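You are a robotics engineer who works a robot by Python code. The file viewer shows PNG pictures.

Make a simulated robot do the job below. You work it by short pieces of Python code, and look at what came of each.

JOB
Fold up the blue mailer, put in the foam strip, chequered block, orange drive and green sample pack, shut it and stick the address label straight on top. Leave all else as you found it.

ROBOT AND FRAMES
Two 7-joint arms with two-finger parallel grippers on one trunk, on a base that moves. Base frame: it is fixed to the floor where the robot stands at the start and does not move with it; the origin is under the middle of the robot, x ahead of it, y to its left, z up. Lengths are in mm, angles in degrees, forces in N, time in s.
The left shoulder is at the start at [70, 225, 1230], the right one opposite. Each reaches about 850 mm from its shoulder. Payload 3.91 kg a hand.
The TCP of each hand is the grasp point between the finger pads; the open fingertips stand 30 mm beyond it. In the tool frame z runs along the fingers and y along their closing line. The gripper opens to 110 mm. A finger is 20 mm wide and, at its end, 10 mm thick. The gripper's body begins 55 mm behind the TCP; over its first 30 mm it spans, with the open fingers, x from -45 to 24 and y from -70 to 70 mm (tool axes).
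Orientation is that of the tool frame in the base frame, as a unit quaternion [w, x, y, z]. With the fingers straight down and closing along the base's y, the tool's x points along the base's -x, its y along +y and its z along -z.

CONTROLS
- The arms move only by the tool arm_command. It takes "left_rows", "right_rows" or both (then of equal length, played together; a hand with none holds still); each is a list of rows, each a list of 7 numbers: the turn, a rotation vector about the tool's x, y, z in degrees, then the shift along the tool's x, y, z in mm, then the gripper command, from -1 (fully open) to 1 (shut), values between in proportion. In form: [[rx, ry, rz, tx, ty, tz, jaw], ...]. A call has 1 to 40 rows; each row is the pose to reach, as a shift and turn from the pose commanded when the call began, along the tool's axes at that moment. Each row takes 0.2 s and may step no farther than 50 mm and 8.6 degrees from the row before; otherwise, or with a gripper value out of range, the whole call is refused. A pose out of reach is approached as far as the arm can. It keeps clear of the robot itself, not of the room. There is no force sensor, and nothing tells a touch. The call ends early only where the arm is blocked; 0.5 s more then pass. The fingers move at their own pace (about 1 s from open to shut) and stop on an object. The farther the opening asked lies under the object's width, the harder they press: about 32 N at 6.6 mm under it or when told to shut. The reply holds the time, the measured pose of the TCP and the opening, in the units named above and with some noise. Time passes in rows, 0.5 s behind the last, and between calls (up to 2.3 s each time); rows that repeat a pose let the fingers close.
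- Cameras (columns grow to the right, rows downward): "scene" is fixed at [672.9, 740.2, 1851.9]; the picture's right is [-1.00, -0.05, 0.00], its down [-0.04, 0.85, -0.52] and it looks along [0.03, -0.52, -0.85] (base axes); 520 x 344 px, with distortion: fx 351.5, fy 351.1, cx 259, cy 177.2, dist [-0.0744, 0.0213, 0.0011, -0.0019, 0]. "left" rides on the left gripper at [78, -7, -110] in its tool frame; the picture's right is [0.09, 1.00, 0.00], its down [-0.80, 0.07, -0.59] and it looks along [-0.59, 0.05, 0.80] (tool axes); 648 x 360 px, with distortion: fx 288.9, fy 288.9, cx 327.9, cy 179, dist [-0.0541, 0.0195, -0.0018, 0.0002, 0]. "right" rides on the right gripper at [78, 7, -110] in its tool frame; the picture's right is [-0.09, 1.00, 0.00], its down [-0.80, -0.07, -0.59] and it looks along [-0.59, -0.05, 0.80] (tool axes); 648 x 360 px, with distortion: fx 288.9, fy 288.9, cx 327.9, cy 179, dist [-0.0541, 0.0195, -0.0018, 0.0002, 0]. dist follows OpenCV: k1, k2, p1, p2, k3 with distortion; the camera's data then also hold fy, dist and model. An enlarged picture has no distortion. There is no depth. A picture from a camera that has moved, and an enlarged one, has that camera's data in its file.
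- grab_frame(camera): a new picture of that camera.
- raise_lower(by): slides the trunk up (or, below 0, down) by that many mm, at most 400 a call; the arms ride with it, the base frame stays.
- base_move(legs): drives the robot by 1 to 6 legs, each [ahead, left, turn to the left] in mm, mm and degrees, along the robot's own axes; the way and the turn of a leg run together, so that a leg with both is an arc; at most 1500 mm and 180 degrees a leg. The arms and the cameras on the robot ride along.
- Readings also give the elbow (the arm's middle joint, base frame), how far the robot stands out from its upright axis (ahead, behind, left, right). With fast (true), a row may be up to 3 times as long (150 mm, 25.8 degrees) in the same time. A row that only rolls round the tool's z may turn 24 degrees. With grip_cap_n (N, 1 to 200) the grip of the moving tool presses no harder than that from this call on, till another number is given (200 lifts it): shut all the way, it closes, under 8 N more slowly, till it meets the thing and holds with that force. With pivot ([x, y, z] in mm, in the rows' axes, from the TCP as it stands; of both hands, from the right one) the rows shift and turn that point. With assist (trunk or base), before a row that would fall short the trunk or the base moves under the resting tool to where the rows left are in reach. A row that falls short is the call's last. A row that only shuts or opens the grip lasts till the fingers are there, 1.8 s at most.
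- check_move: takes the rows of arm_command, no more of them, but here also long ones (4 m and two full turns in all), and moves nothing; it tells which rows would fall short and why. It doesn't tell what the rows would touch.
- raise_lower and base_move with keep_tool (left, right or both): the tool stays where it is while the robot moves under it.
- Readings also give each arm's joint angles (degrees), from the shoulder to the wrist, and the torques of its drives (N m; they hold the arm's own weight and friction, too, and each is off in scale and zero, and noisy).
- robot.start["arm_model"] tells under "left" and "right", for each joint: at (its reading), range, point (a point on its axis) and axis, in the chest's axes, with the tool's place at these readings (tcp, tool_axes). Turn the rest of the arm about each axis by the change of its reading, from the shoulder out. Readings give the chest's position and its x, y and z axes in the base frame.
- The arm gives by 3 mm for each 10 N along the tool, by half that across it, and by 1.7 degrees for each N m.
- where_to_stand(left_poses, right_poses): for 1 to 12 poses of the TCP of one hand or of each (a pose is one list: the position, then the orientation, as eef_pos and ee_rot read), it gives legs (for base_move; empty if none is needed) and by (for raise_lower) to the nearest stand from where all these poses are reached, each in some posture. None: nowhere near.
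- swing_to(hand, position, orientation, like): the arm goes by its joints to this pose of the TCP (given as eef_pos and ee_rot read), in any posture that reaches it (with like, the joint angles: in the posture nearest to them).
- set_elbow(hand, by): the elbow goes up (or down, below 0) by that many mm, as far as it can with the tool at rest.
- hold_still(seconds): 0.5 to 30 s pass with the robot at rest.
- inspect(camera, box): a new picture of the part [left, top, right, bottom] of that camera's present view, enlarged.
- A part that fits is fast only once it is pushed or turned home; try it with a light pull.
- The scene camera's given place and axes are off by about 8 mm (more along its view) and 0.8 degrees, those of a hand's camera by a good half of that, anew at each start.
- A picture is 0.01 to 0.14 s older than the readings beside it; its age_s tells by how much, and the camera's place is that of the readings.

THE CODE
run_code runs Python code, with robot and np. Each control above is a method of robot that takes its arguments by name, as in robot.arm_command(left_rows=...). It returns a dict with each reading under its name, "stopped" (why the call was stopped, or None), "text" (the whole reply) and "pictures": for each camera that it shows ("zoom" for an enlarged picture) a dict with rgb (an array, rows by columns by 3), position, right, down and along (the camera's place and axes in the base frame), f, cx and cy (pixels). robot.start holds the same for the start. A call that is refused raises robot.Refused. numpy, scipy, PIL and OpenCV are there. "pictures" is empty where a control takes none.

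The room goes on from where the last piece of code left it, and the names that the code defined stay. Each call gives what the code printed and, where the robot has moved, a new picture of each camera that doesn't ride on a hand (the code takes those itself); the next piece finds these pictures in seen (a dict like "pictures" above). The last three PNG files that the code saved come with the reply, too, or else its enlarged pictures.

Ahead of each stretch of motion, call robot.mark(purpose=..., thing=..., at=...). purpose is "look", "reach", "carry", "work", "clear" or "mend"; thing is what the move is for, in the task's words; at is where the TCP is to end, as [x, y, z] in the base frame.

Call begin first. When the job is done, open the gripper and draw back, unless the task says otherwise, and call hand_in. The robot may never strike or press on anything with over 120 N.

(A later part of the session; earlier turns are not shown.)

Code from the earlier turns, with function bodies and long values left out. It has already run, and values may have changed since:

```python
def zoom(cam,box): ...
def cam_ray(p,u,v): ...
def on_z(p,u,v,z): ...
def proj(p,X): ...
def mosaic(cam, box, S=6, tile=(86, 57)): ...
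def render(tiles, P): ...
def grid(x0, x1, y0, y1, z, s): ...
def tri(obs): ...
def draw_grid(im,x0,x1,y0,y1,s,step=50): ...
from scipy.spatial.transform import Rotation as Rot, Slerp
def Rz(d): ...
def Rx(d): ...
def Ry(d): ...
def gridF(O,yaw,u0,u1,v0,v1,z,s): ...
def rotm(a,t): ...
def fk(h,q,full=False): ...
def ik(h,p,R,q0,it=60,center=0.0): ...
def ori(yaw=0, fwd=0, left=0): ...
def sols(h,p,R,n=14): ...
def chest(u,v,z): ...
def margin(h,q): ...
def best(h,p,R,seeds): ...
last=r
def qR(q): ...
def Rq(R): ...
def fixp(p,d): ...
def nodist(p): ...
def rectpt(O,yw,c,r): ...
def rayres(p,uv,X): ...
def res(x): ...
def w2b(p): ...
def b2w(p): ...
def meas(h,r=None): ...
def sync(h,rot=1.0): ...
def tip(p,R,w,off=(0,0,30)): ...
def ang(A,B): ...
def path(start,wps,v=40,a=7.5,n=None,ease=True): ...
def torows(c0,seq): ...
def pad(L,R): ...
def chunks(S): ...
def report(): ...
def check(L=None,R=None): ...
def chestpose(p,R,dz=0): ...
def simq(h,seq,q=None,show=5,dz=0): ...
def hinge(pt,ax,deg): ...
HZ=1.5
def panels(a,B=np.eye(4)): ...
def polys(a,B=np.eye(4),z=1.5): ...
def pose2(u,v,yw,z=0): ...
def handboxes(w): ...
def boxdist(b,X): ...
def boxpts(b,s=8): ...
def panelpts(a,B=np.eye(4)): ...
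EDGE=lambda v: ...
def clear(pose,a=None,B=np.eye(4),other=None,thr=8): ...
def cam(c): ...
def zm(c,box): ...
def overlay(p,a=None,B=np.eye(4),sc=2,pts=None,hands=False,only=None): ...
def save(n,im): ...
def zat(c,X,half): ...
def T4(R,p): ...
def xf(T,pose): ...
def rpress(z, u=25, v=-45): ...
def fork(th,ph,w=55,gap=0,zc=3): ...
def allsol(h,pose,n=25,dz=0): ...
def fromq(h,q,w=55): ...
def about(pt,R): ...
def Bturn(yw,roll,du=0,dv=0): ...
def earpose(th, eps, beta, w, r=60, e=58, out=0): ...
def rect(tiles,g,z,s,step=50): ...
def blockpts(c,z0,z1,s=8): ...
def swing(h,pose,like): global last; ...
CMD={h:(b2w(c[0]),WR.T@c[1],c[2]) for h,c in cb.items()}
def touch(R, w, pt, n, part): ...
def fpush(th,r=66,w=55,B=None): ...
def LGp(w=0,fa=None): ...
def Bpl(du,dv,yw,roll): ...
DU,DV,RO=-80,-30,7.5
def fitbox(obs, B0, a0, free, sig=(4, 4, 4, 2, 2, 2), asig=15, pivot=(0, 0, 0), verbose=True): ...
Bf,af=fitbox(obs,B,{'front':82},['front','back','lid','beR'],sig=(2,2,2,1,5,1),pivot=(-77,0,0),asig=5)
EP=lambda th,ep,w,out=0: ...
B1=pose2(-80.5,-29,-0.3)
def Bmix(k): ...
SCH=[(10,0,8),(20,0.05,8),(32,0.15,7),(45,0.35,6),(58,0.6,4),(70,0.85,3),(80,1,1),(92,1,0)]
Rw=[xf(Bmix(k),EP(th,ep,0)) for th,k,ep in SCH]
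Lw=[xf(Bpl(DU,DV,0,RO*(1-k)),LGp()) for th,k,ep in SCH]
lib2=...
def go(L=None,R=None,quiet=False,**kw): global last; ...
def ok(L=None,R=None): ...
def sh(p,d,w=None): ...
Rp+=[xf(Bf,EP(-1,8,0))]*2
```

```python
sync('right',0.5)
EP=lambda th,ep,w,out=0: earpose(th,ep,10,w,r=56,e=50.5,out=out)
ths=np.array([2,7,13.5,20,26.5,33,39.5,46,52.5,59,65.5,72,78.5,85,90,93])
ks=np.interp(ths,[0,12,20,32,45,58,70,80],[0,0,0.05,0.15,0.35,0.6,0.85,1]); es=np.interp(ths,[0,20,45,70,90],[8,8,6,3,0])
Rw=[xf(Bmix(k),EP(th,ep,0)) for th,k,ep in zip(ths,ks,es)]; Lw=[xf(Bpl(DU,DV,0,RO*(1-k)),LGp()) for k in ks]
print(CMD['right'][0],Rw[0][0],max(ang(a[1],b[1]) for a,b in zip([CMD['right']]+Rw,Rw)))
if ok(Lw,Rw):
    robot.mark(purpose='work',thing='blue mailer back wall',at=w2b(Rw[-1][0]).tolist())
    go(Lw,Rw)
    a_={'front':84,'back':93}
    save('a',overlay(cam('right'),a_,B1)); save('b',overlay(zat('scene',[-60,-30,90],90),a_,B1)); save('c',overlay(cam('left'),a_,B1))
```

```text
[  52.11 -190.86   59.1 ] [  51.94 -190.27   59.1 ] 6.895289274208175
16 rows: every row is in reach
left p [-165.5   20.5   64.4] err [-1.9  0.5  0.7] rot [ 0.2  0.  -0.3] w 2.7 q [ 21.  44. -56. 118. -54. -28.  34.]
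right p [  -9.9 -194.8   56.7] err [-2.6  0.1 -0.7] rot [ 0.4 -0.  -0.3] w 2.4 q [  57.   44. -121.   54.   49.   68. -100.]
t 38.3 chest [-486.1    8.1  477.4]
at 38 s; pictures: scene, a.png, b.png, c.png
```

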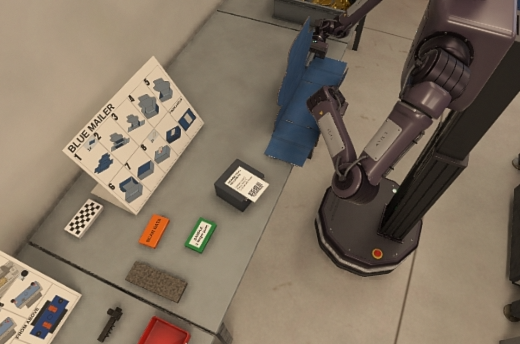

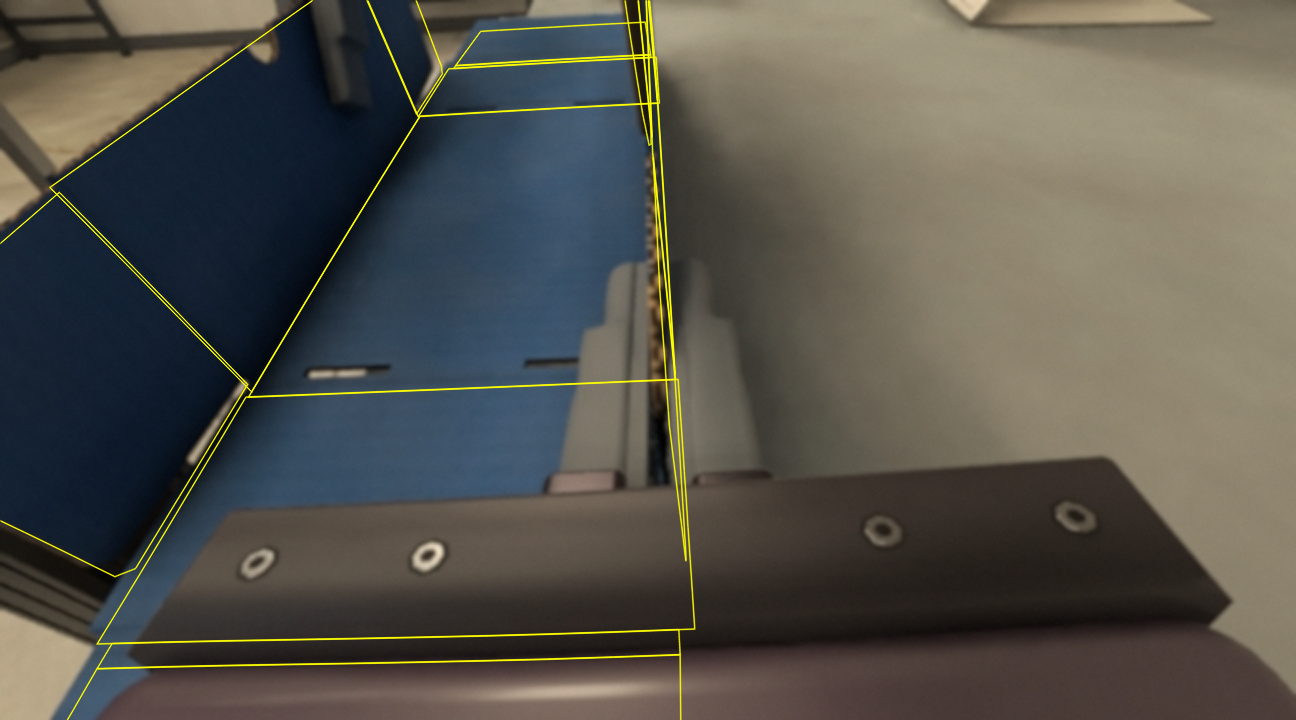

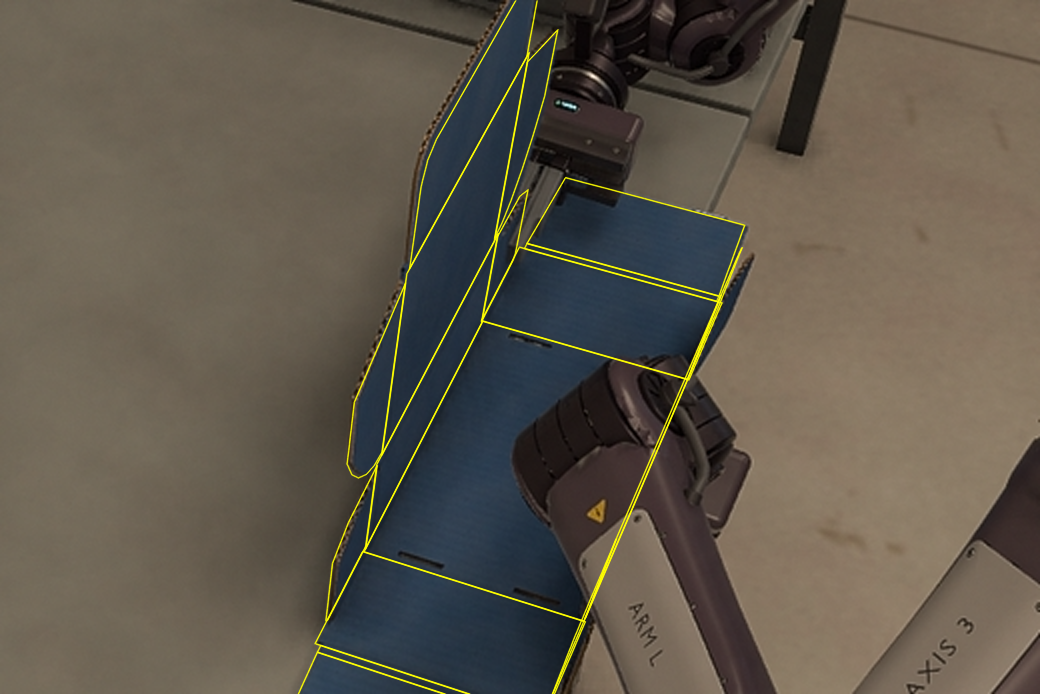

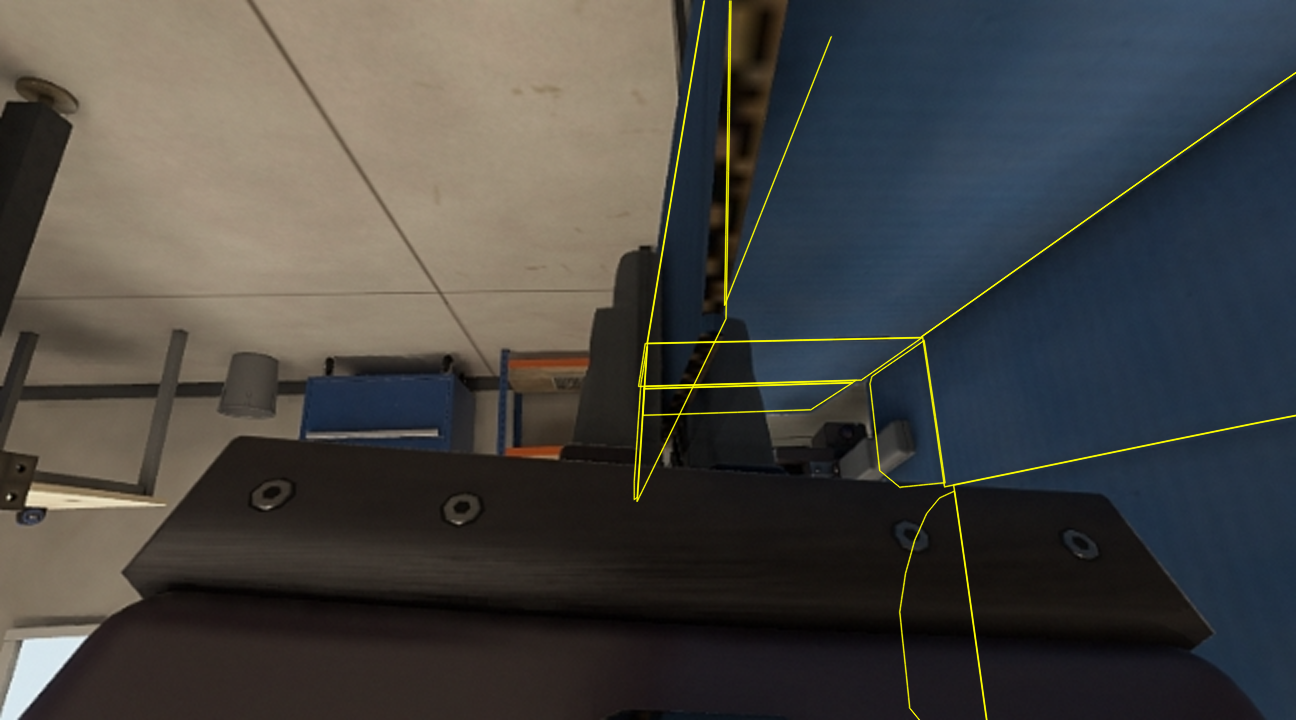

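```python
B1=pose2(-82.5,-29,-0.3)
sync('right',0.3); sync('left',0.3)
c=CMD['left']
Lwait=xf(B1,(np.array([-25,235,135.]),ori(0,0,-35),0))
Lp=[sh(c,[0,0,0],22),sh(c,[0,0,0],30)]+path(sh(c,[0,0,0],30),[sh(c,[-4,35,55],30),xf(B1,(np.array([-65,170,160.]),ori(-50,0,-35),15)),Lwait],v=35)
for p_ in Lp: print(p_[0].round(0),clear(p_,{'front':76,'back':93},B1))
print(clear(Lwait,{'front':73,'back':148},B1,thr=20))
ths=np.array([98,104,110,116,122,128,134,139,144,148]); es=np.interp(ths,[93,110,125,148],[0,-3,-11,-24])
Rw=[xf(B1,EP(th,ep,0)) for th,ep in zip(ths,es)]
for th,ep,p_ in zip(ths,es,Rw):
    c=clear(p_,{'front':73,'back':th,'beR':ep},B1,thr=14); print(th,{k:v for k,v in c.items() if 'beR' not in k})
simq('right',Rw,show=3)
print(max(ang(a[1],b[1]) for a,b in zip([CMD['right']]+Rw,Rw)))
ok(Lp,None); ok(None,Rw)
```

```text
[-165.   21.   64.] {'tip-1/front': -0.1, 'fin-1/front': -2.4}
[-165.   21.   64.] {'tip-1/front': 3.7, 'fin-1/front': 1.6}
[-167.   29.   80.] {'tip-1/front': 1.4, 'fin-1/front': 1.4}
[-169.   46.  109.] {'tip-1/front': 0.6}
[-169.   65.  126.] {}
[-167.   81.  137.] {}
[-163.   96.  146.] {}
[-159.  110.  152.] {}
[-154.  123.  157.] {}
[-149.  136.  160.] {}
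[-144.  147.  160.] {}
[-139.  158.  159.] {}
[-134.  168.  158.] {}
[-128.  178.  155.] {}
[-122.  187.  151.] {}
[-116.  195.  146.] {}
[-109.  203.  139.] {}
[-106.  206.  135.] {}
{}
98 {}
104 {}
110 {'aux/inR': 12.6}
116 {'aux/inR': 13.1}
122 {}
128 {'rail/inR': 13.1}
134 {'rail/inR': 12.4}
139 {'rail/inR': 12.5}
144 {'rail/inR': 13.5}
148 {}
   r 0 [ -13. -195.   57.] [  58.   45. -121.   57.   45.   68. -108.] m 26.0 
   r 3 [ -26. -195.   54.] [  61.   47. -125.   61.   40.   67. -132.] m 22.0 
   r 6 [ -35. -193.   52.] [  72.   46. -139.   67.   38.   62. -153.] m 8.0 
   r 8 [ -41. -191.   50.] [  73.   44. -143.   66.   40.   60. -160.] m 4.0 ERR 19
   r 9 [ -43. -190.   49.] [  71.   42. -143.   63.   44.   61. -160.] m 4.0 ERR 33
6.891330240235257
18 rows: every row is in reach
10 rows: every row is in reach
at 38 s; pictures: scene
```

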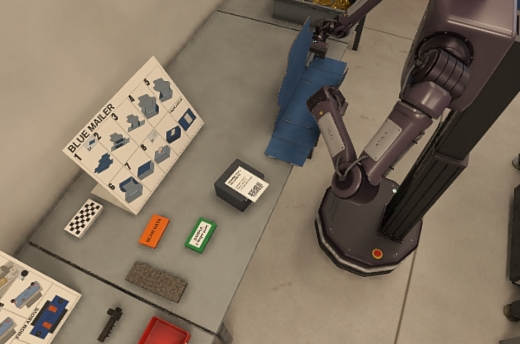

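```python
c=CMD['left']
Lp=[sh(c,[-2,0,0],25),sh(c,[-4,0,0],36)]+path(sh(c,[-4,0,0],36),[sh(c,[-12,35,55],36),xf(B1,(np.array([-65,170,160.]),ori(-50,0,-35),15)),Lwait],v=35)
Rr=[CMD['right']]*11+Rw
robot.mark(purpose='work',thing='blue mailer back wall',at=w2b(Rw[-1][0]).tolist())
go(Lp,Rr)
a_={'front':73,'back':148,'beR':-24}
print(last['right_joint torques'])
save('a',overlay(cam('right'),a_,B1)); save('b',overlay(zat('scene',[-120,-30,60],90),a_,B1)); save('c',overlay(cam('left'),a_,B1))
```

```text
left p [-104.4  206.   134.3] err [ 1.9 -0.1 -0.7] rot [ 0.2 -0.1 -0.1] w 0.0 q [ 20.  67. -32. 115. -70.   5. 122.]
right p [ -39.5 -190.2   53.5] err [3.4 0.1 4.9] rot [ 1.8  1.7 -0.3] w 2.9 q [  80.   46. -146.   74.   32.   56. -171.]
t 42.9 chest [-485.8    9.2  477.3]
[9.68, 1.49, 1.36, -1.36, 0.08, -0.48, -0.51]
at 45 s; pictures: scene, a.png, b.png, c.png
```

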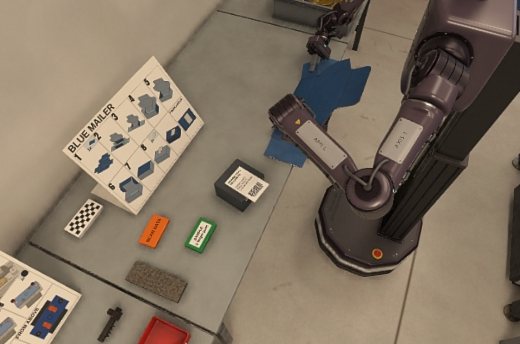

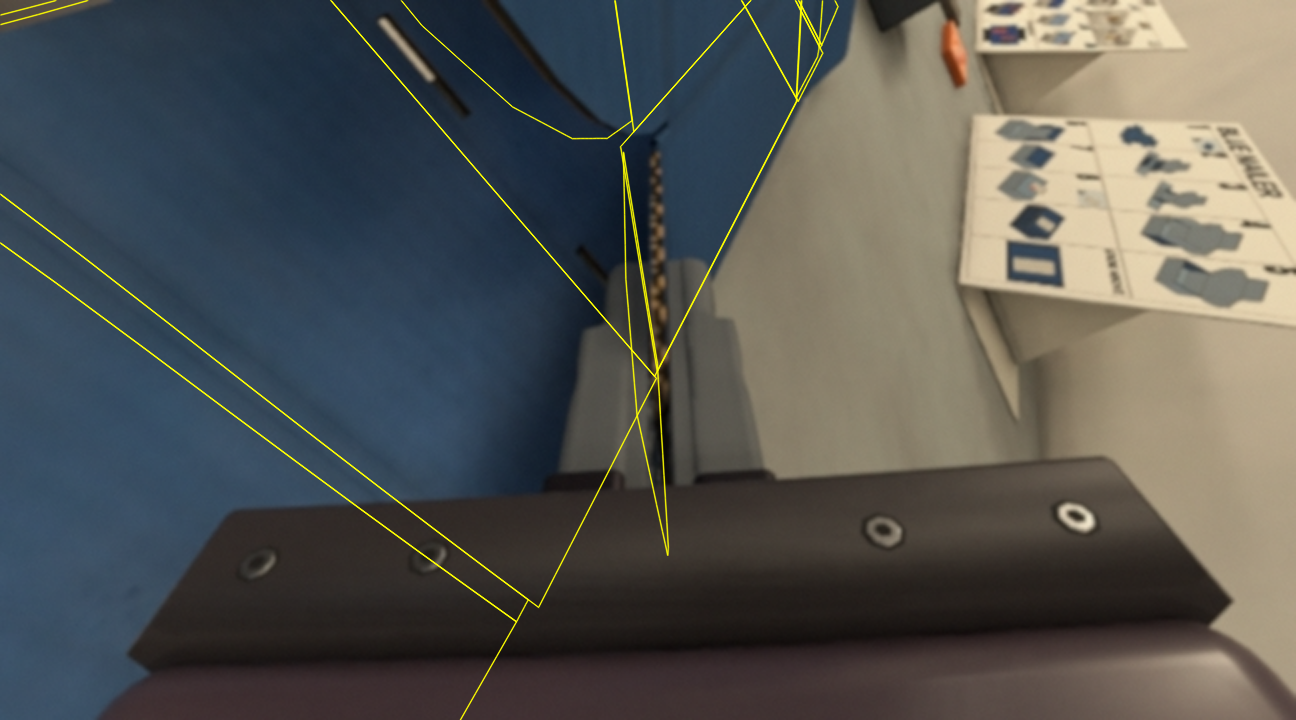

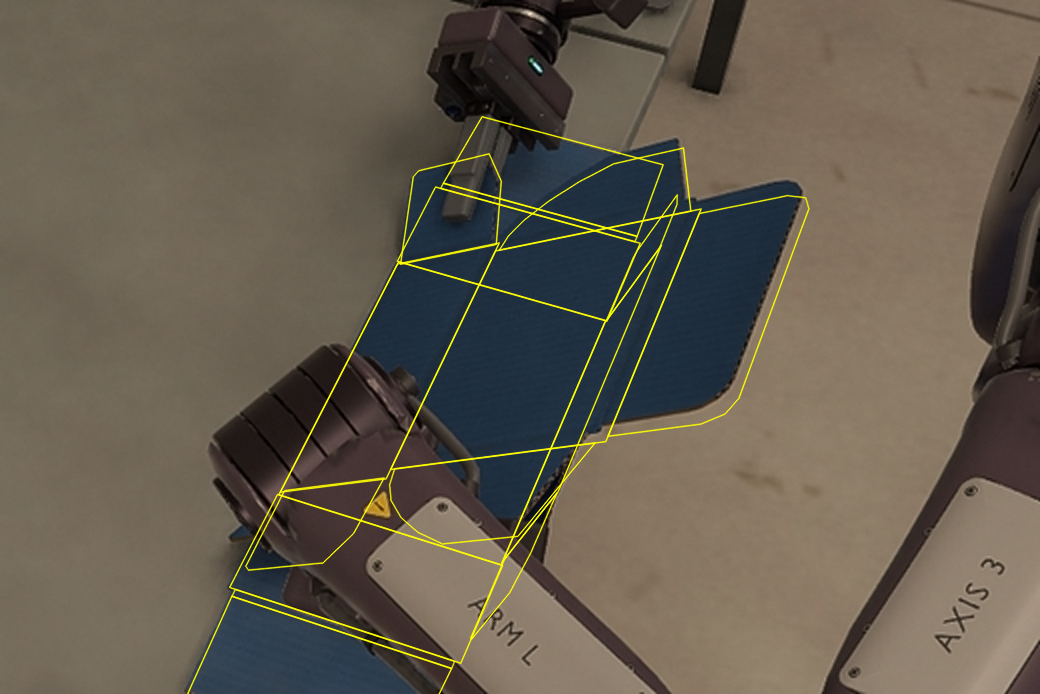

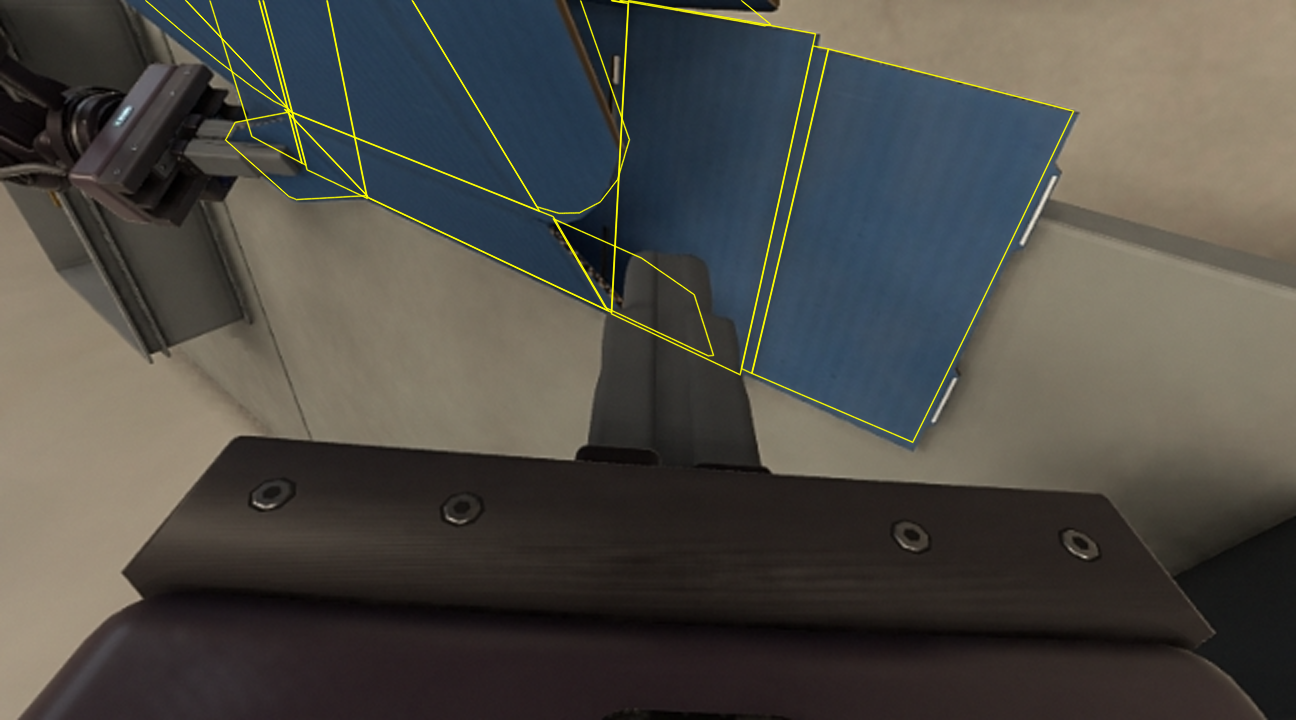

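```python
ths=np.array([144,138,132,126,120,114,108,102,96,90,84,78,74,72]); es=np.interp(ths,[72,93,110,125,148],[14,3,-3,-11,-24])
Rw=[xf(B1,EP(th,ep,0)) for th,ep in zip(ths,es)]
LPo=ori(0,0,-32)
def lpress(z,u=5,v=5,B=None): return xf(B1 if B is None else B,tip((u,v,z),LPo,0,(0,10,30)))
print(LPo.round(2))
Lp=[CMD['left']]*8+path(CMD['left'],[lpress(75,0,70),lpress(20)],v=35)
Lp,Rw2=pad(Lp,Rw)
for i,(l,r_) in enumerate(zip(Lp,Rw2)):
    j=min(i,len(ths)-1); a_={'front':73,'back':ths[j],'beR':es[j]}
    print(ths[j],{k:v for k,v in clear(r_,a_,B1).items() if 'beR' not in k},clear(l,a_,B1,other=r_,thr=12))
print(max(ang(a[1],b[1]) for a,b in zip([CMD['right']]+Rw,Rw)))
if ok(Lp,Rw2):
    robot.mark(purpose='work',thing='blue mailer back wall',at=w2b(Rw[-1][0]).tolist())
    go(Lp,Rw2)
    print(last['right_joint torques'])
    save('a',overlay(cam('right'),a_,B1)); save('b',overlay(zat('scene',[-80,-30,90],90),a_,B1)); save('c',overlay(cam('left'),a_,B1))
```

```text
[[-1.    0.    0.  ]
 [ 0.    0.85 -0.53]
 [ 0.   -0.53 -0.85]]
144 {} {}
138 {} {}
132 {} {}
126 {} {}
120 {} {}
114 {} {}
108 {} {}
102 {} {}
96 {} {}
90 {} {}
84 {} {}
78 {} {}
74 {} {}
72 {} {}
72 {} {}
72 {} {}
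72 {} {}
6.89133024023526
17 rows: every row is in reach
left p [-77.9 -18.3  50.6] err [-0.5 -1.7 -0.1] rot [ 0.2 -0.   0.3] w 0.0 q [ 37.  29. -60.  95. -64. -22. 129.]
right p [   2.7 -193.1   57.9] err [ 3.4  0.4 -0.6] rot [ 1.1  0.9 -0.6] w 2.6 q [  53.   54. -103.   71.   11.   57. -106.]
t 48.7 chest [-486.3    7.2  478. ]
[11.52, 5.17, 5.17, 0.34, 0.93, 0.15, -0.09]
at 49 s; pictures: scene, a.png, b.png, c.png
```

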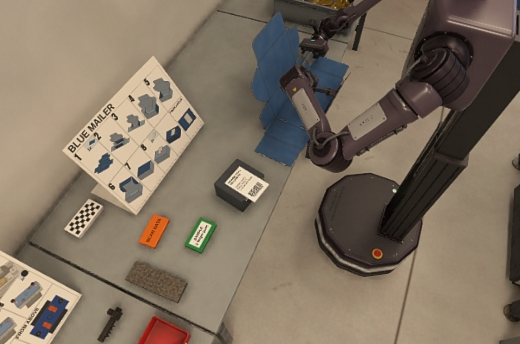

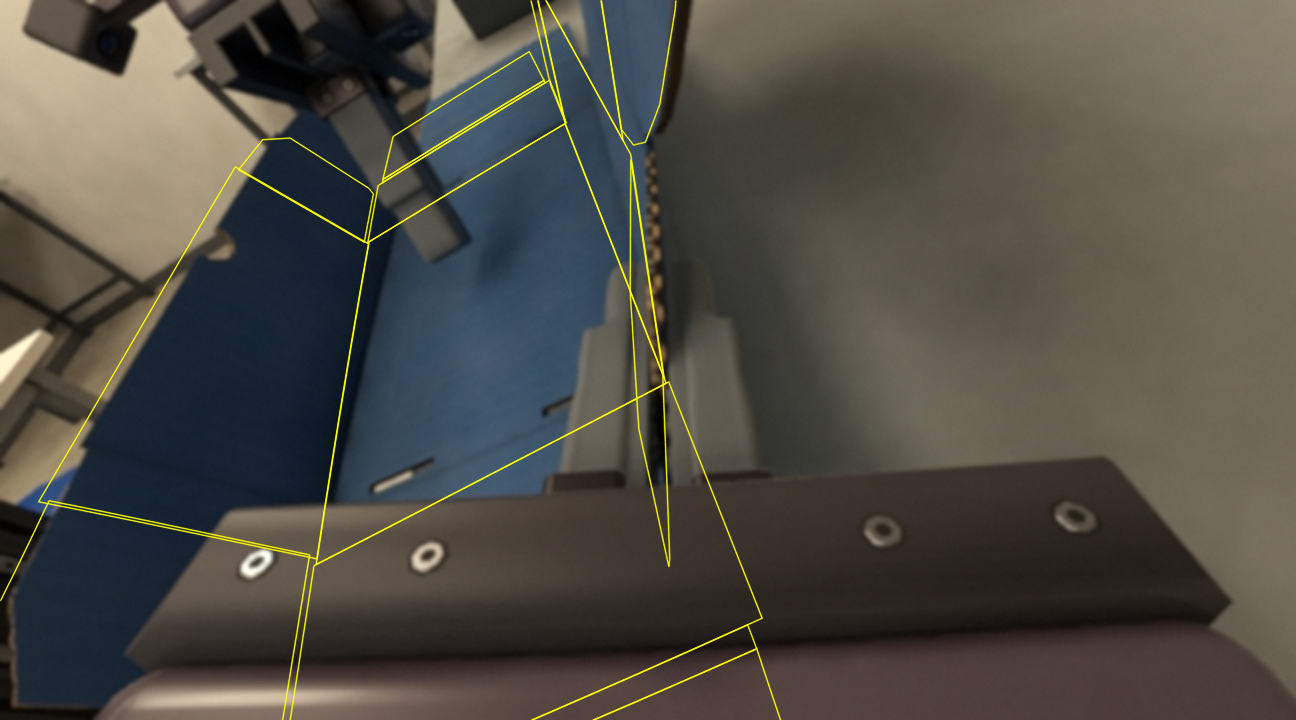

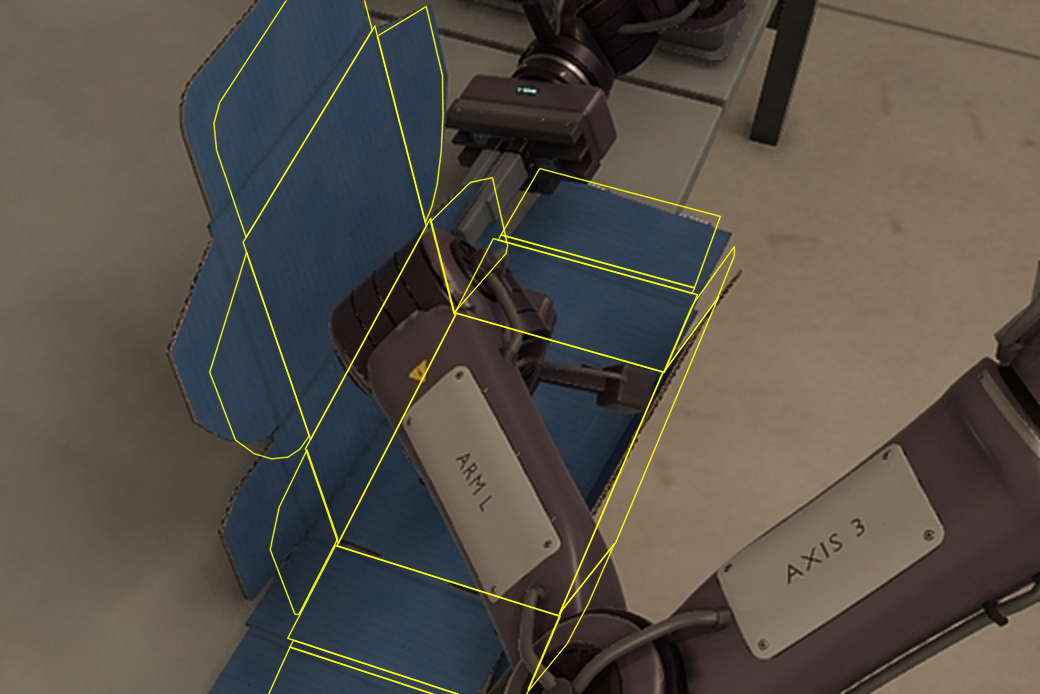

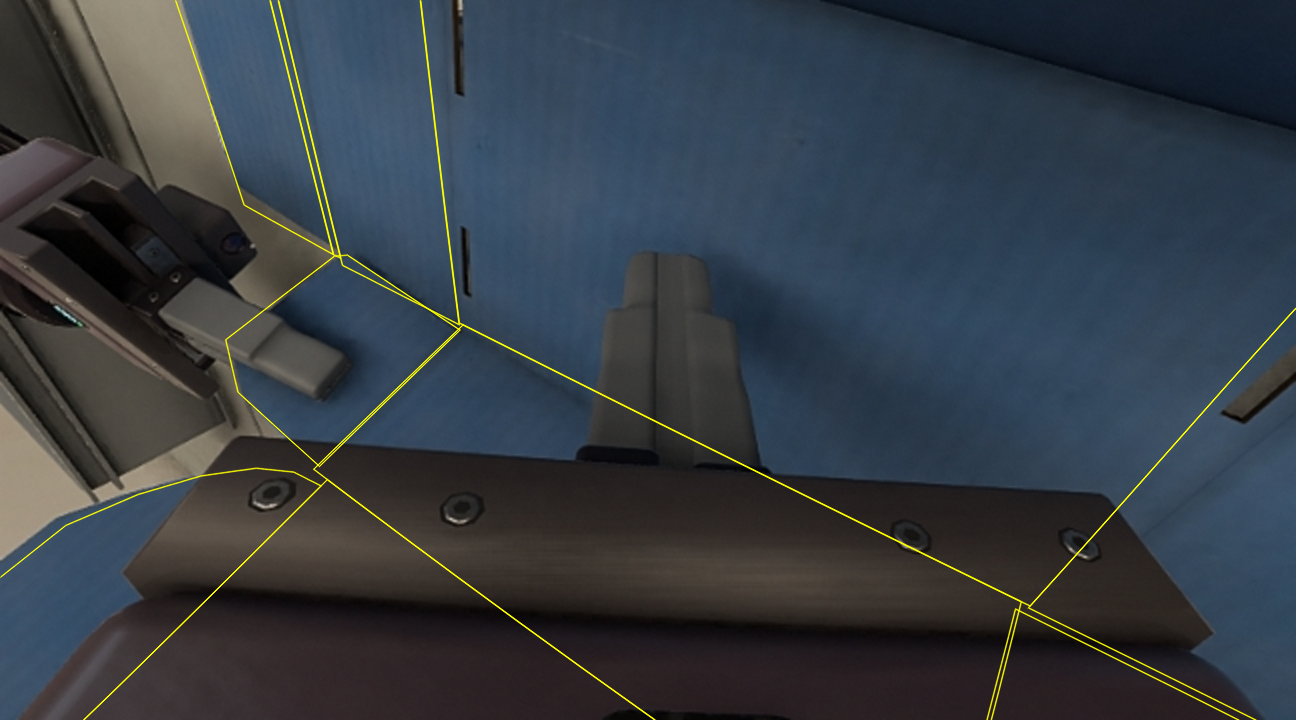

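```python
pl=cam('left'); pr=cam('right'); ps=zat('scene',[-80,-30,90],90)
obs=[(pl,(466,262),'base',(40.5,-112)),(pl,(460,95),'base',(-25,-112)),(pl,(1232,414),'base',(25,112)),(pr,(402,477),'base',(-40.5,-112)),(pr,(569,23),'inL',(70.4,289)),
(ps,(731,232),'inR',(-70.7,-289)),(ps,(246,624),'outL',(77.7,202)),(ps,(211,228),'lid',(310,107.4)),(ps,(168,352),'duL',(276,181)),(ps,(426,6),'duR',(276,-181)),(pr,(82,446),'front',(-160,-115.6)),(pr,(14,705),'feR',(-141.6,-187.4)),(ps,(220,531),'beL',(141.4,187))]
Bf,af=fitbox(obs,B1,{'front':73,'back':72,'beR':8,'beL':-6,'feR':-5,'feL':-5},['front','back','lid','outL','feR','beL'],sig=(15,15,3,2,2,8),asig=6)
save('a',overlay(pr,af,Bf)); save('b',overlay(ps,af,Bf)); save('c',overlay(pl,af,Bf))
```

```text
dx [ 4.5 13.  -1.9 -1.9 -4.9 -4.4] {'front': 79.4, 'back': 67.8, 'lid': -4.3, 'outL': 1.3, 'feR': -9.2, 'beL': -15.9} res [ 3.4  9.9 45.4  6.6 19.5  4.   6.3  5.5  7.8  1.6  1.8  1.   4.7]
B [-77.9 -16.   -1.9] [-4.6 -5.  -1.7]
at 49 s; pictures: a.png, b.png, c.png
```

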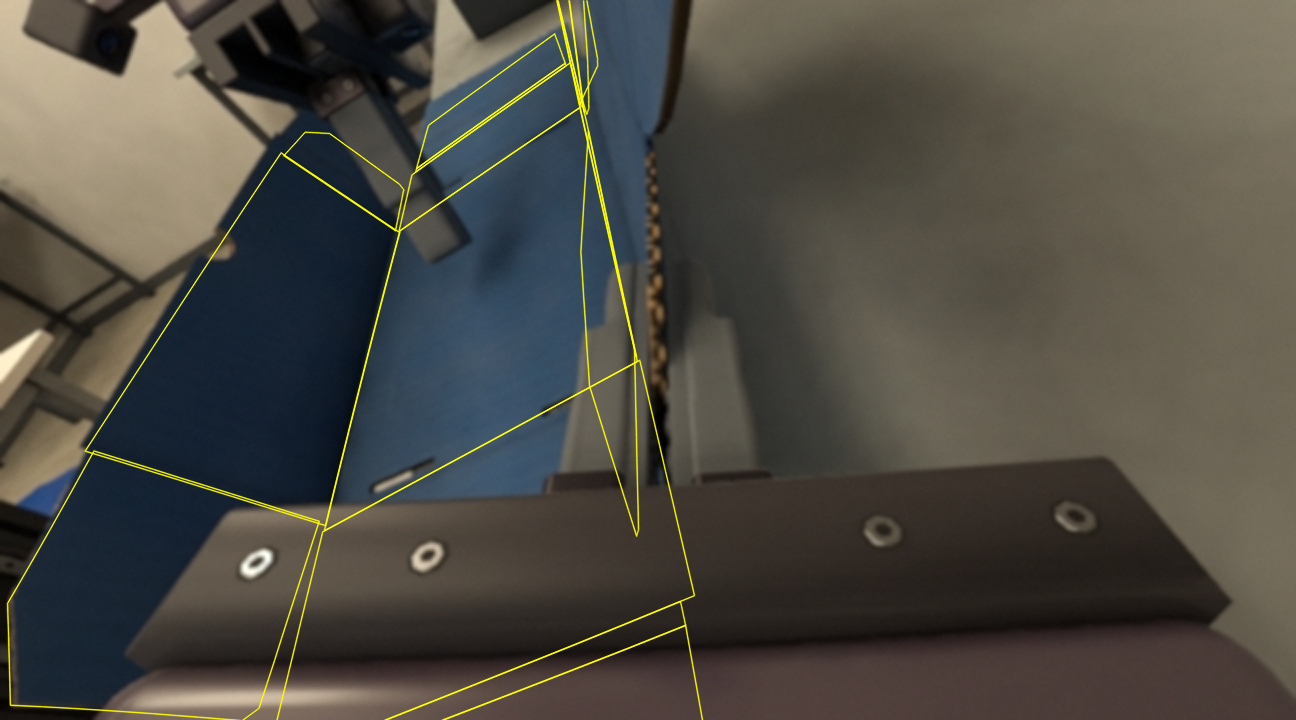

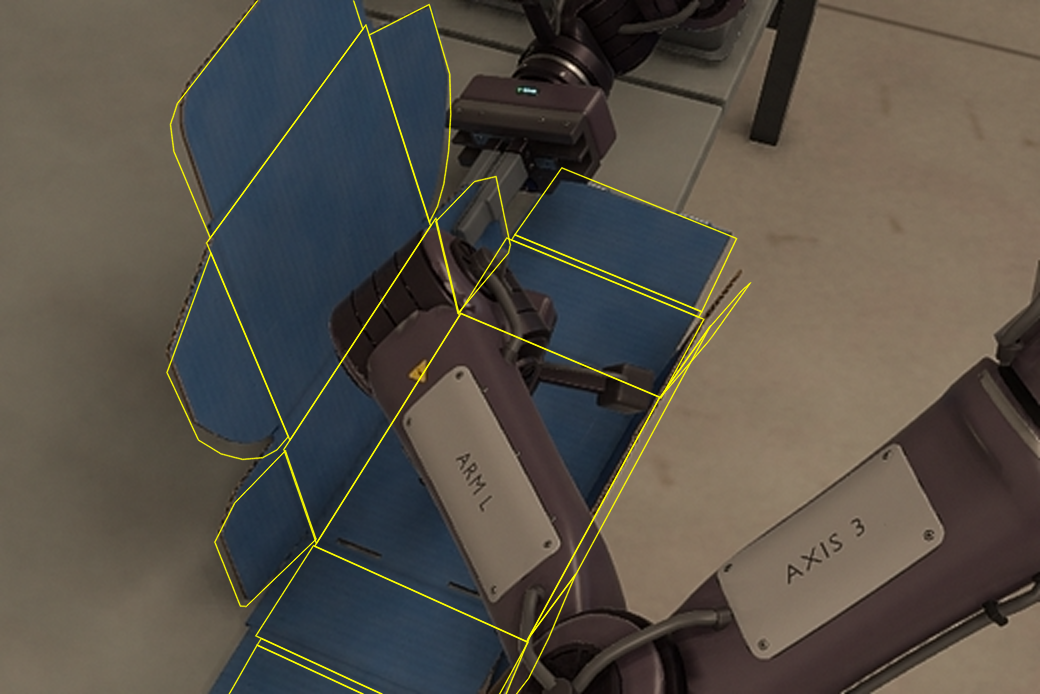

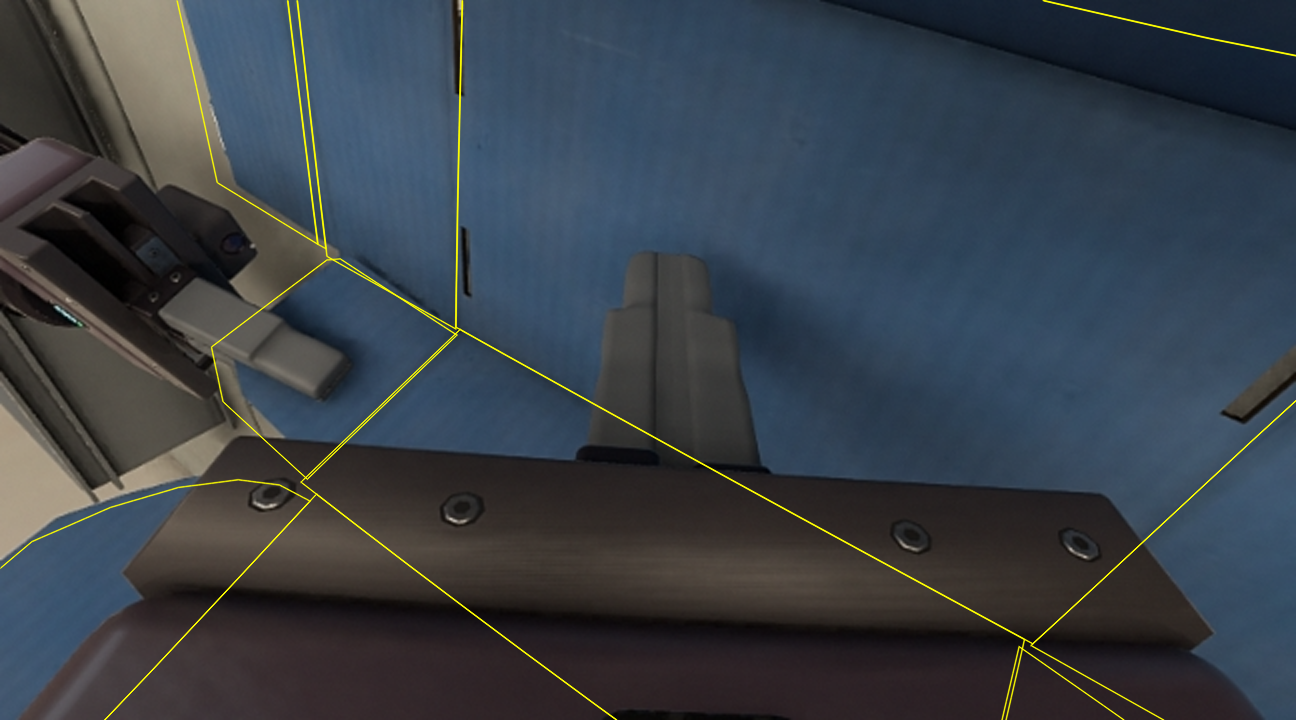

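```python
obs[2]=(pl,(1232,414),'base',(-25,112))
Bf,af=fitbox(obs,B1,{'front':73,'back':72,'beR':8,'beL':-6,'feR':-5,'feL':-5},['front','back','lid','outL','feR','beL'],sig=(15,15,3,2,2,8),asig=6)
save('a',overlay(pr,af,Bf)); save('b',overlay(ps,af,Bf)); save('c',overlay(pl,af,Bf))
```

```text
dx [13.4  8.3 -0.1 -0.3 -0.6 -5.3] {'front': 74.8, 'back': 69.9, 'lid': 1.8, 'outL': 1.0, 'feR': -4.3, 'beL': -3.5} res [1.5 1.7 2.  1.8 2.3 0.9 1.9 1.1 1.5 2.4 1.2 0.1 0.7]
B [-69.  -20.8  -0.1] [-5.6 -0.6 -0.3]
at 49 s; pictures: a.png, b.png, c.png
```

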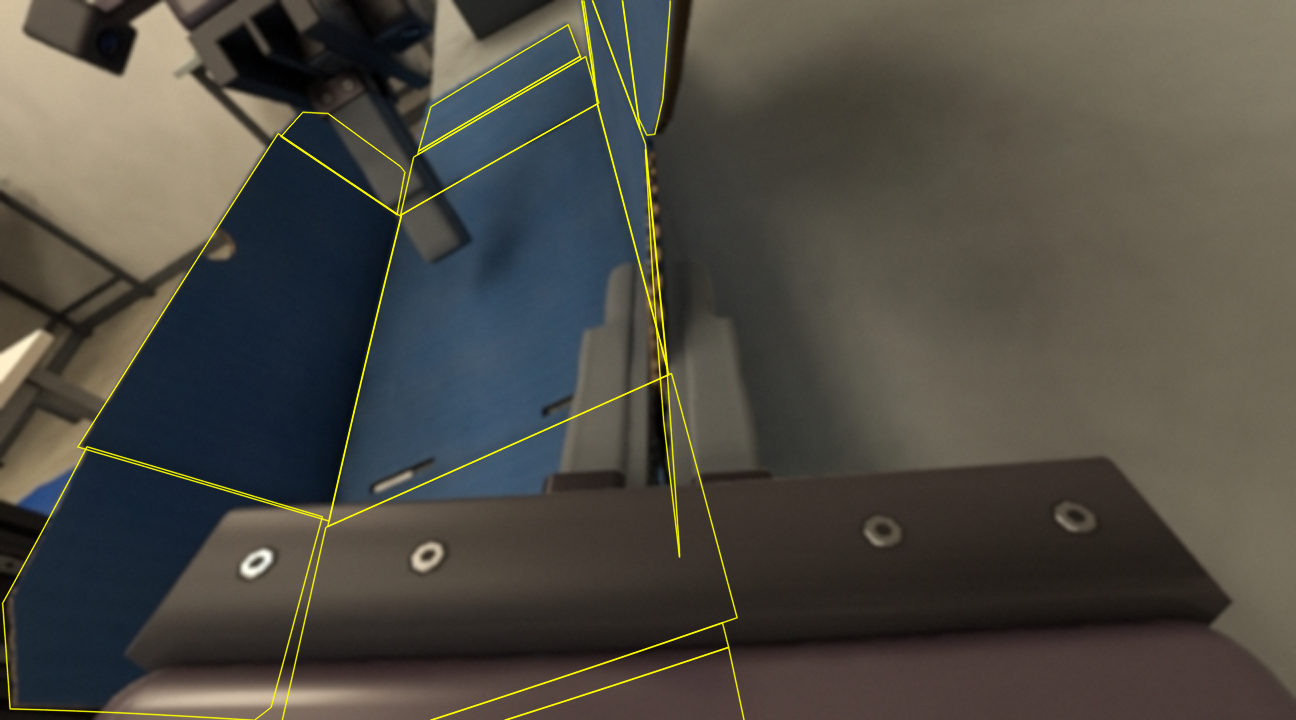

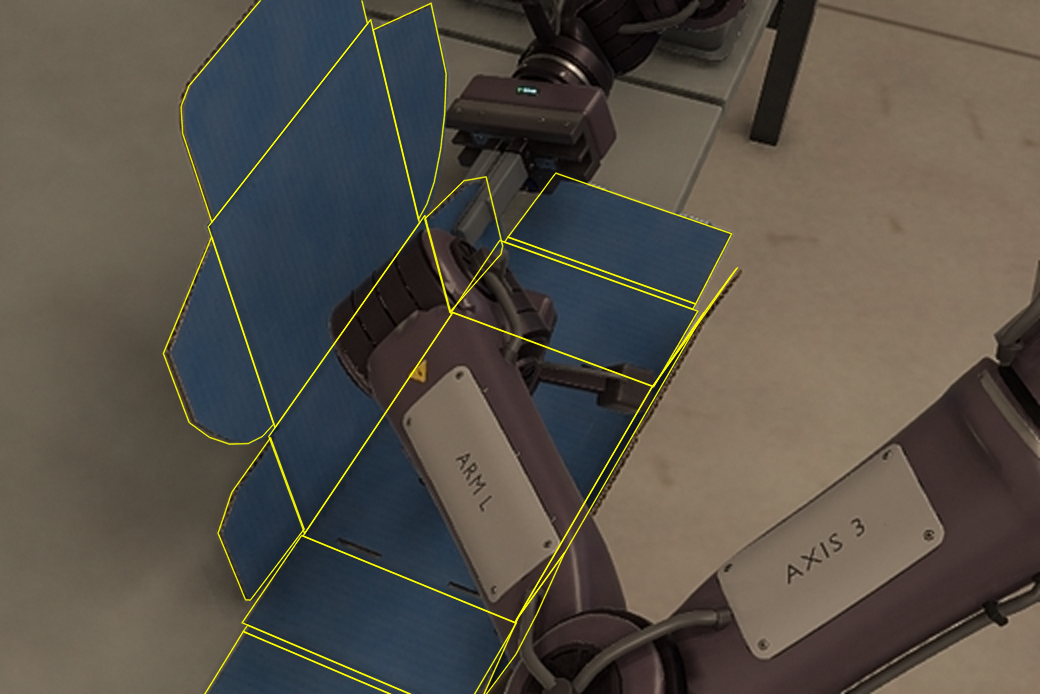

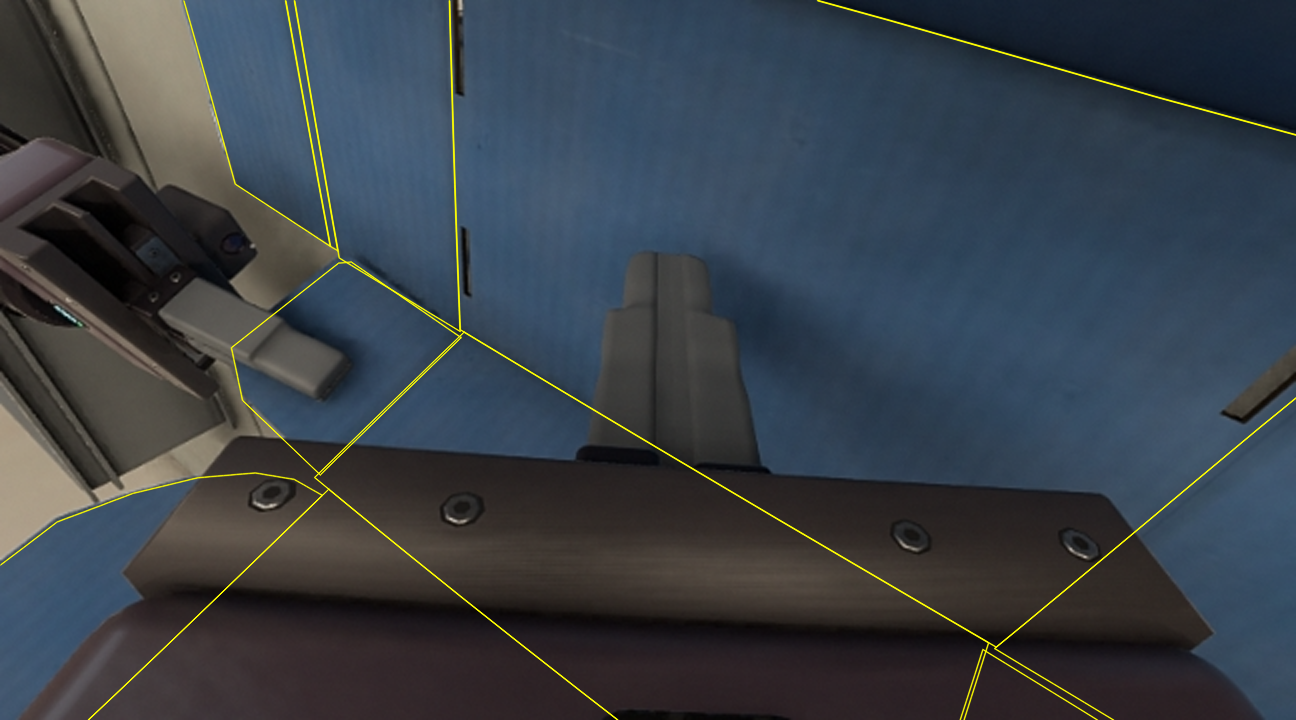

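```python
B2=pose2(-69,-21,-5.6); A2={'front':74,'back':69,'beR':8,'beL':-4,'feR':-4,'feL':-4}
sync('left',0.5)
def mind(pose,X,parts):
    hb=handboxes(pose[2]); Y=(X-pose[0])@pose[1]; return min(boxdist(hb[k],Y).min() for k in parts)-1.5
def contact(R,w,a,B,panel,pt,fingers=(1,-1),gap=0,side=1):
    T=panels(a,B)[0][panel]; n=T[:3,2]*side; P=(T@np.array([pt[0],pt[1],HZ,1]))[:3]
    parts=[k%s for s in fingers for k in('tip%+d','fin%+d')]
    off=np.array([0,np.mean([s*(w/2+5) for s in fingers]),27]); X=panelpts(a,B)[panel]
    for d in np.arange(70,-10,-0.5):
        ps=(P-n*d-R@off,R,w)
        if mind(ps,X,parts)<=gap: return ps
    raise ValueError
def slerp(A,B_,k): return Slerp([0,1],Rot.from_matrix([A,B_]))(np.clip(k,0,1)).as_matrix()
Rc=CMD['right'][1]; Rs=B2[:3,:3]@ori(-90,0,52); print(Rs.round(2))
seq=[];st_=[]
for ep in [12,25,40,55,70,85,100,115,130,145,158,170,174]:
    a_=dict(A2,beR=ep,back=np.interp(ep,[130,170,174],[69,64,61])); w=np.interp(ep,[12,25,55,100,145],[20,36,44,44,0])
    h=np.interp(ep,[12,70,130,170],[48,28,17,18]); aa=np.interp(ep,[12,70,130],[26,42,44])
    R=slerp(Rc,Rs,(ep-12)/70); fs=1 if R[0,1]>0 else -1
    ps=contact(R,w,a_,B2,'beR',(77+h,-115-aa),fingers=(fs,)); seq.append(ps); st_.append(a_)
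    print(ep,(np.linalg.inv(B2)@np.r_[ps[0],1])[:3].round(0),clear(ps,a_,B2,other=lpress(3,5,10,B2)))
robot.mark(purpose='reach',thing='blue mailer base',at=w2b(lpress(3,5,10,B2)[0]).tolist())
go(path(CMD['left'],[lpress(6,5,10,B2)],v=15)+[lpress(1,5,10,B2),lpress(-2.5,5,10,B2)])
```

```text
[[ 0.06  1.    0.08]
 [ 0.61 -0.1   0.78]
 [ 0.79  0.   -0.62]]
12 [  79. -166.   57.] {'tip+1/beR': -0.0, 'fin+1/beR': 1.0}
25 [  64. -168.   58.] {'tip+1/beR': -0.1, 'fin+1/beR': 6.2}
40 [  52. -169.   58.] {'tip+1/beR': -0.4}
55 [  38. -167.   57.] {'tip+1/beR': -0.2}
70 [  26. -161.   57.] {'tip+1/beR': -0.0}
85 [  20. -150.   57.] {'tip+1/beR': -0.0}
100 [  17. -138.   55.] {'tip+1/beR': -0.3}
115 [  25. -125.   52.] {'tip+1/beR': -0.4}
130 [  34. -115.   48.] {'tip+1/beR': -0.3}
145 [  50. -105.   46.] {'tip+1/beR': -0.5, 'tip-1/beR': 7.1, 'rail/duR': 5.3}
158 [ 58. -98.  44.] {'tip+1/beR': -0.1, 'rail/duR': -1.5, 'body/duR': 5.0}
170 [ 65. -94.  41.] {'tip+1/back': 6.0, 'tip+1/beR': -0.2, 'fin+1/beR': 5.5, 'rail/duR': -6.4, 'body/duR': -0.9}
174 [ 68. -94.  41.] {'tip+1/back': 3.8, 'fin+1/back': 7.3, 'tip+1/beR': -0.1, 'fin+1/beR': 5.3, 'rail/duR': -5.2, 'body/duR': 0.8}
left p [-60.3  -2.4  34.2] err [2.  1.7 6. ] rot [-0.2 -0.2 -0.1] w 0.0 q [ 39.  28. -61.  87. -65. -16. 120.]
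right p [   2.5 -193.    57.9] err [ 3.2  0.4 -0.6] rot [ 1.2  0.6 -0.6] w 2.6 q [  53.   54. -103.   70.   11.   57. -106.]
t 49.9 chest [-488.1    8.3  478.2]
at 50 s; pictures: scene
```

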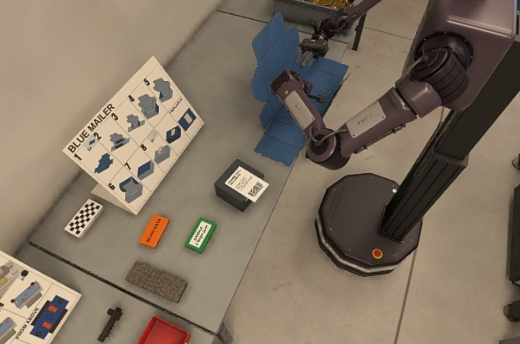

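```python
sync('right',0.7); Rc=CMD['right'][1]; LH=CMD['left']
def inB(B,p): return (np.linalg.inv(B)@np.r_[p,1])[:3].round(0)
seq=[];st_=[]
for ep in [12,25,40,55,70,85,100,115,130,145,158,170,174]:
    a_=dict(A2,beR=ep,back=np.interp(ep,[130,170,174],[69,64,61])); w=np.interp(ep,[12,25,55,100,145],[20,34,40,40,0])
    h=np.interp(ep,[12,70,130,170],[48,28,17,18]); aa=np.interp(ep,[12,70,130],[26,42,44])
    R=slerp(Rc,B2[:3,:3]@ori(-90,np.interp(ep,[90,160],[8,20]),52),(ep-12)/70)
    ps=contact(R,w,a_,B2,'beR',(77+h,-115-aa),fingers=(1,)); seq.append(ps); st_.append(a_)
    print(ep,inB(B2,ps[0]),clear(ps,a_,B2,other=LH))
simq('right',seq,show=4)
backseq=seq
seq=[]
for ep in [-4,10,25,40,55,70,85,100,115,130,145,158,170,174]:
    a_=dict(A2,beR=85,back=67,feR=ep,front=np.interp(ep,[130,170,174],[74,69,66]))
    h=np.interp(ep,[-4,70,130,170],[30,26,17,18]); aa=np.interp(ep,[-4,70,130],[48,40,44])
    R=B2[:3,:3]@ori(-90,np.interp(ep,[0,70,160],[5,0,-16]),52)
    ps=contact(R,0,a_,B2,'feR',(-77-h,-115-aa)); seq.append(ps)
    print(ep,inB(B2,ps[0]),clear(ps,a_,B2,other=LH))
frontseq=seq; simq('right',seq,show=4);
```

```text
12 [  79. -166.   57.] {'tip+1/beR': -0.4, 'fin+1/beR': 0.7}
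25 [  64. -167.   57.] {'tip+1/beR': -0.1, 'fin+1/beR': 5.6}
40 [  52. -168.   57.] {'tip+1/beR': -0.2}
55 [  38. -165.   56.] {'tip+1/beR': -0.4}
70 [  26. -158.   55.] {'tip+1/beR': -0.4, 'tip-1/beR': 5.7}
85 [  19. -147.   54.] {'tip+1/beR': -0.2, 'tip-1/beR': 6.9}
100 [  15. -134.   52.] {'tip+1/beR': -0.4}
115 [  20. -122.   49.] {'tip+1/beR': -0.3, 'tip-1/beR': 7.2}
130 [  29. -111.   45.] {'tip+1/beR': -0.2, 'tip-1/beR': 7.8}
145 [  43. -102.   44.] {'tip+1/beR': -0.1, 'tip-1/beR': 4.4}
158 [ 50. -96.  42.] {'tip+1/beR': -0.1, 'tip-1/beR': 5.7}
170 [ 56. -92.  39.] {'tip+1/back': 6.8, 'tip+1/beR': -0.2, 'tip-1/beR': 6.9}
174 [ 59. -91.  39.] {'tip+1/back': 4.4, 'tip+1/beR': -0.0, 'tip-1/beR': 7.1}
   r 0 [  -7. -193.   57.] [  53.   55. -102.   72.    9.   57. -109.] m 45.0 
   r 4 [ -59. -181.   55.] [  61.   67. -105.   97.  -13.   28. -138.] m 34.0 
   r 8 [ -51. -134.   45.] [  55.   63. -101.  102.   -8.   10. -141.] m 31.0 
   r 12 [ -19. -117.   39.] [  55.   58. -101.   99.   -3.    6. -139.] m 33.0 
-4 [-113. -182.   40.] {'tip+1/feR': 7.5, 'fin+1/feR': -0.0}
10 [ -96. -185.   44.] {'tip+1/feR': 3.5, 'fin+1/feR': -0.1}
25 [ -81. -183.   47.] {'tip+1/feR': -0.0, 'fin+1/feR': 2.4}
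40 [ -70. -179.   49.] {'tip+1/feR': -0.2, 'fin+1/feR': 6.5, 'tip-1/feR': 6.5}
55 [ -60. -171.   51.] {'tip+1/feR': -0.1, 'tip-1/feR': 4.3}
70 [ -52. -161.   52.] {'tip+1/feR': -0.3, 'tip-1/feR': 1.6}
85 [ -44. -150.   52.] {'tip+1/feR': -0.1, 'tip-1/feR': 0.4}
100 [ -39. -138.   51.] {'tip+1/feR': 0.2, 'tip-1/feR': -0.2}
115 [ -37. -127.   48.] {'tip+1/feR': 1.5, 'tip-1/feR': -0.1}
130 [ -37. -116.   46.] {'tip+1/feR': 4.9, 'tip-1/feR': -0.1}
145 [ -44. -106.   45.] {'tip+1/feR': 6.1, 'tip-1/feR': -0.1, 'rail/beR': 6.8}
158 [-52. -98.  43.] {'tip+1/feR': 6.0, 'tip-1/feR': -0.3, 'rail/beR': 6.5}
170 [-58. -94.  41.] {'tip-1/front': 5.6, 'tip+1/feR': 7.3, 'tip-1/feR': -0.3}
174 [-61. -93.  41.] {'tip-1/front': 4.2, 'tip+1/feR': 7.5, 'tip-1/feR': -0.1}
   r 0 [-200. -192.   40.] [  59.   81. -117.  115.   -9.   20. -152.] m 20.0 
   r 4 [-145. -186.   51.] [  53.   75.  -99.  108.  -22.   24. -149.] m 23.0 
   r 8 [-118. -144.   48.] [  60.   63. -101.  100.  -30.   28. -145.] m 27.0 
   r 12 [-136. -109.   41.] [  63.   56. -106.   98.  -33.   31. -143.] m 29.0 
   r 13 [-139. -108.   41.] [  63.   56. -106.   98.  -33.   30. -143.] m 29.0
at 50 s; pictures: none, as the robot has not moved
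```

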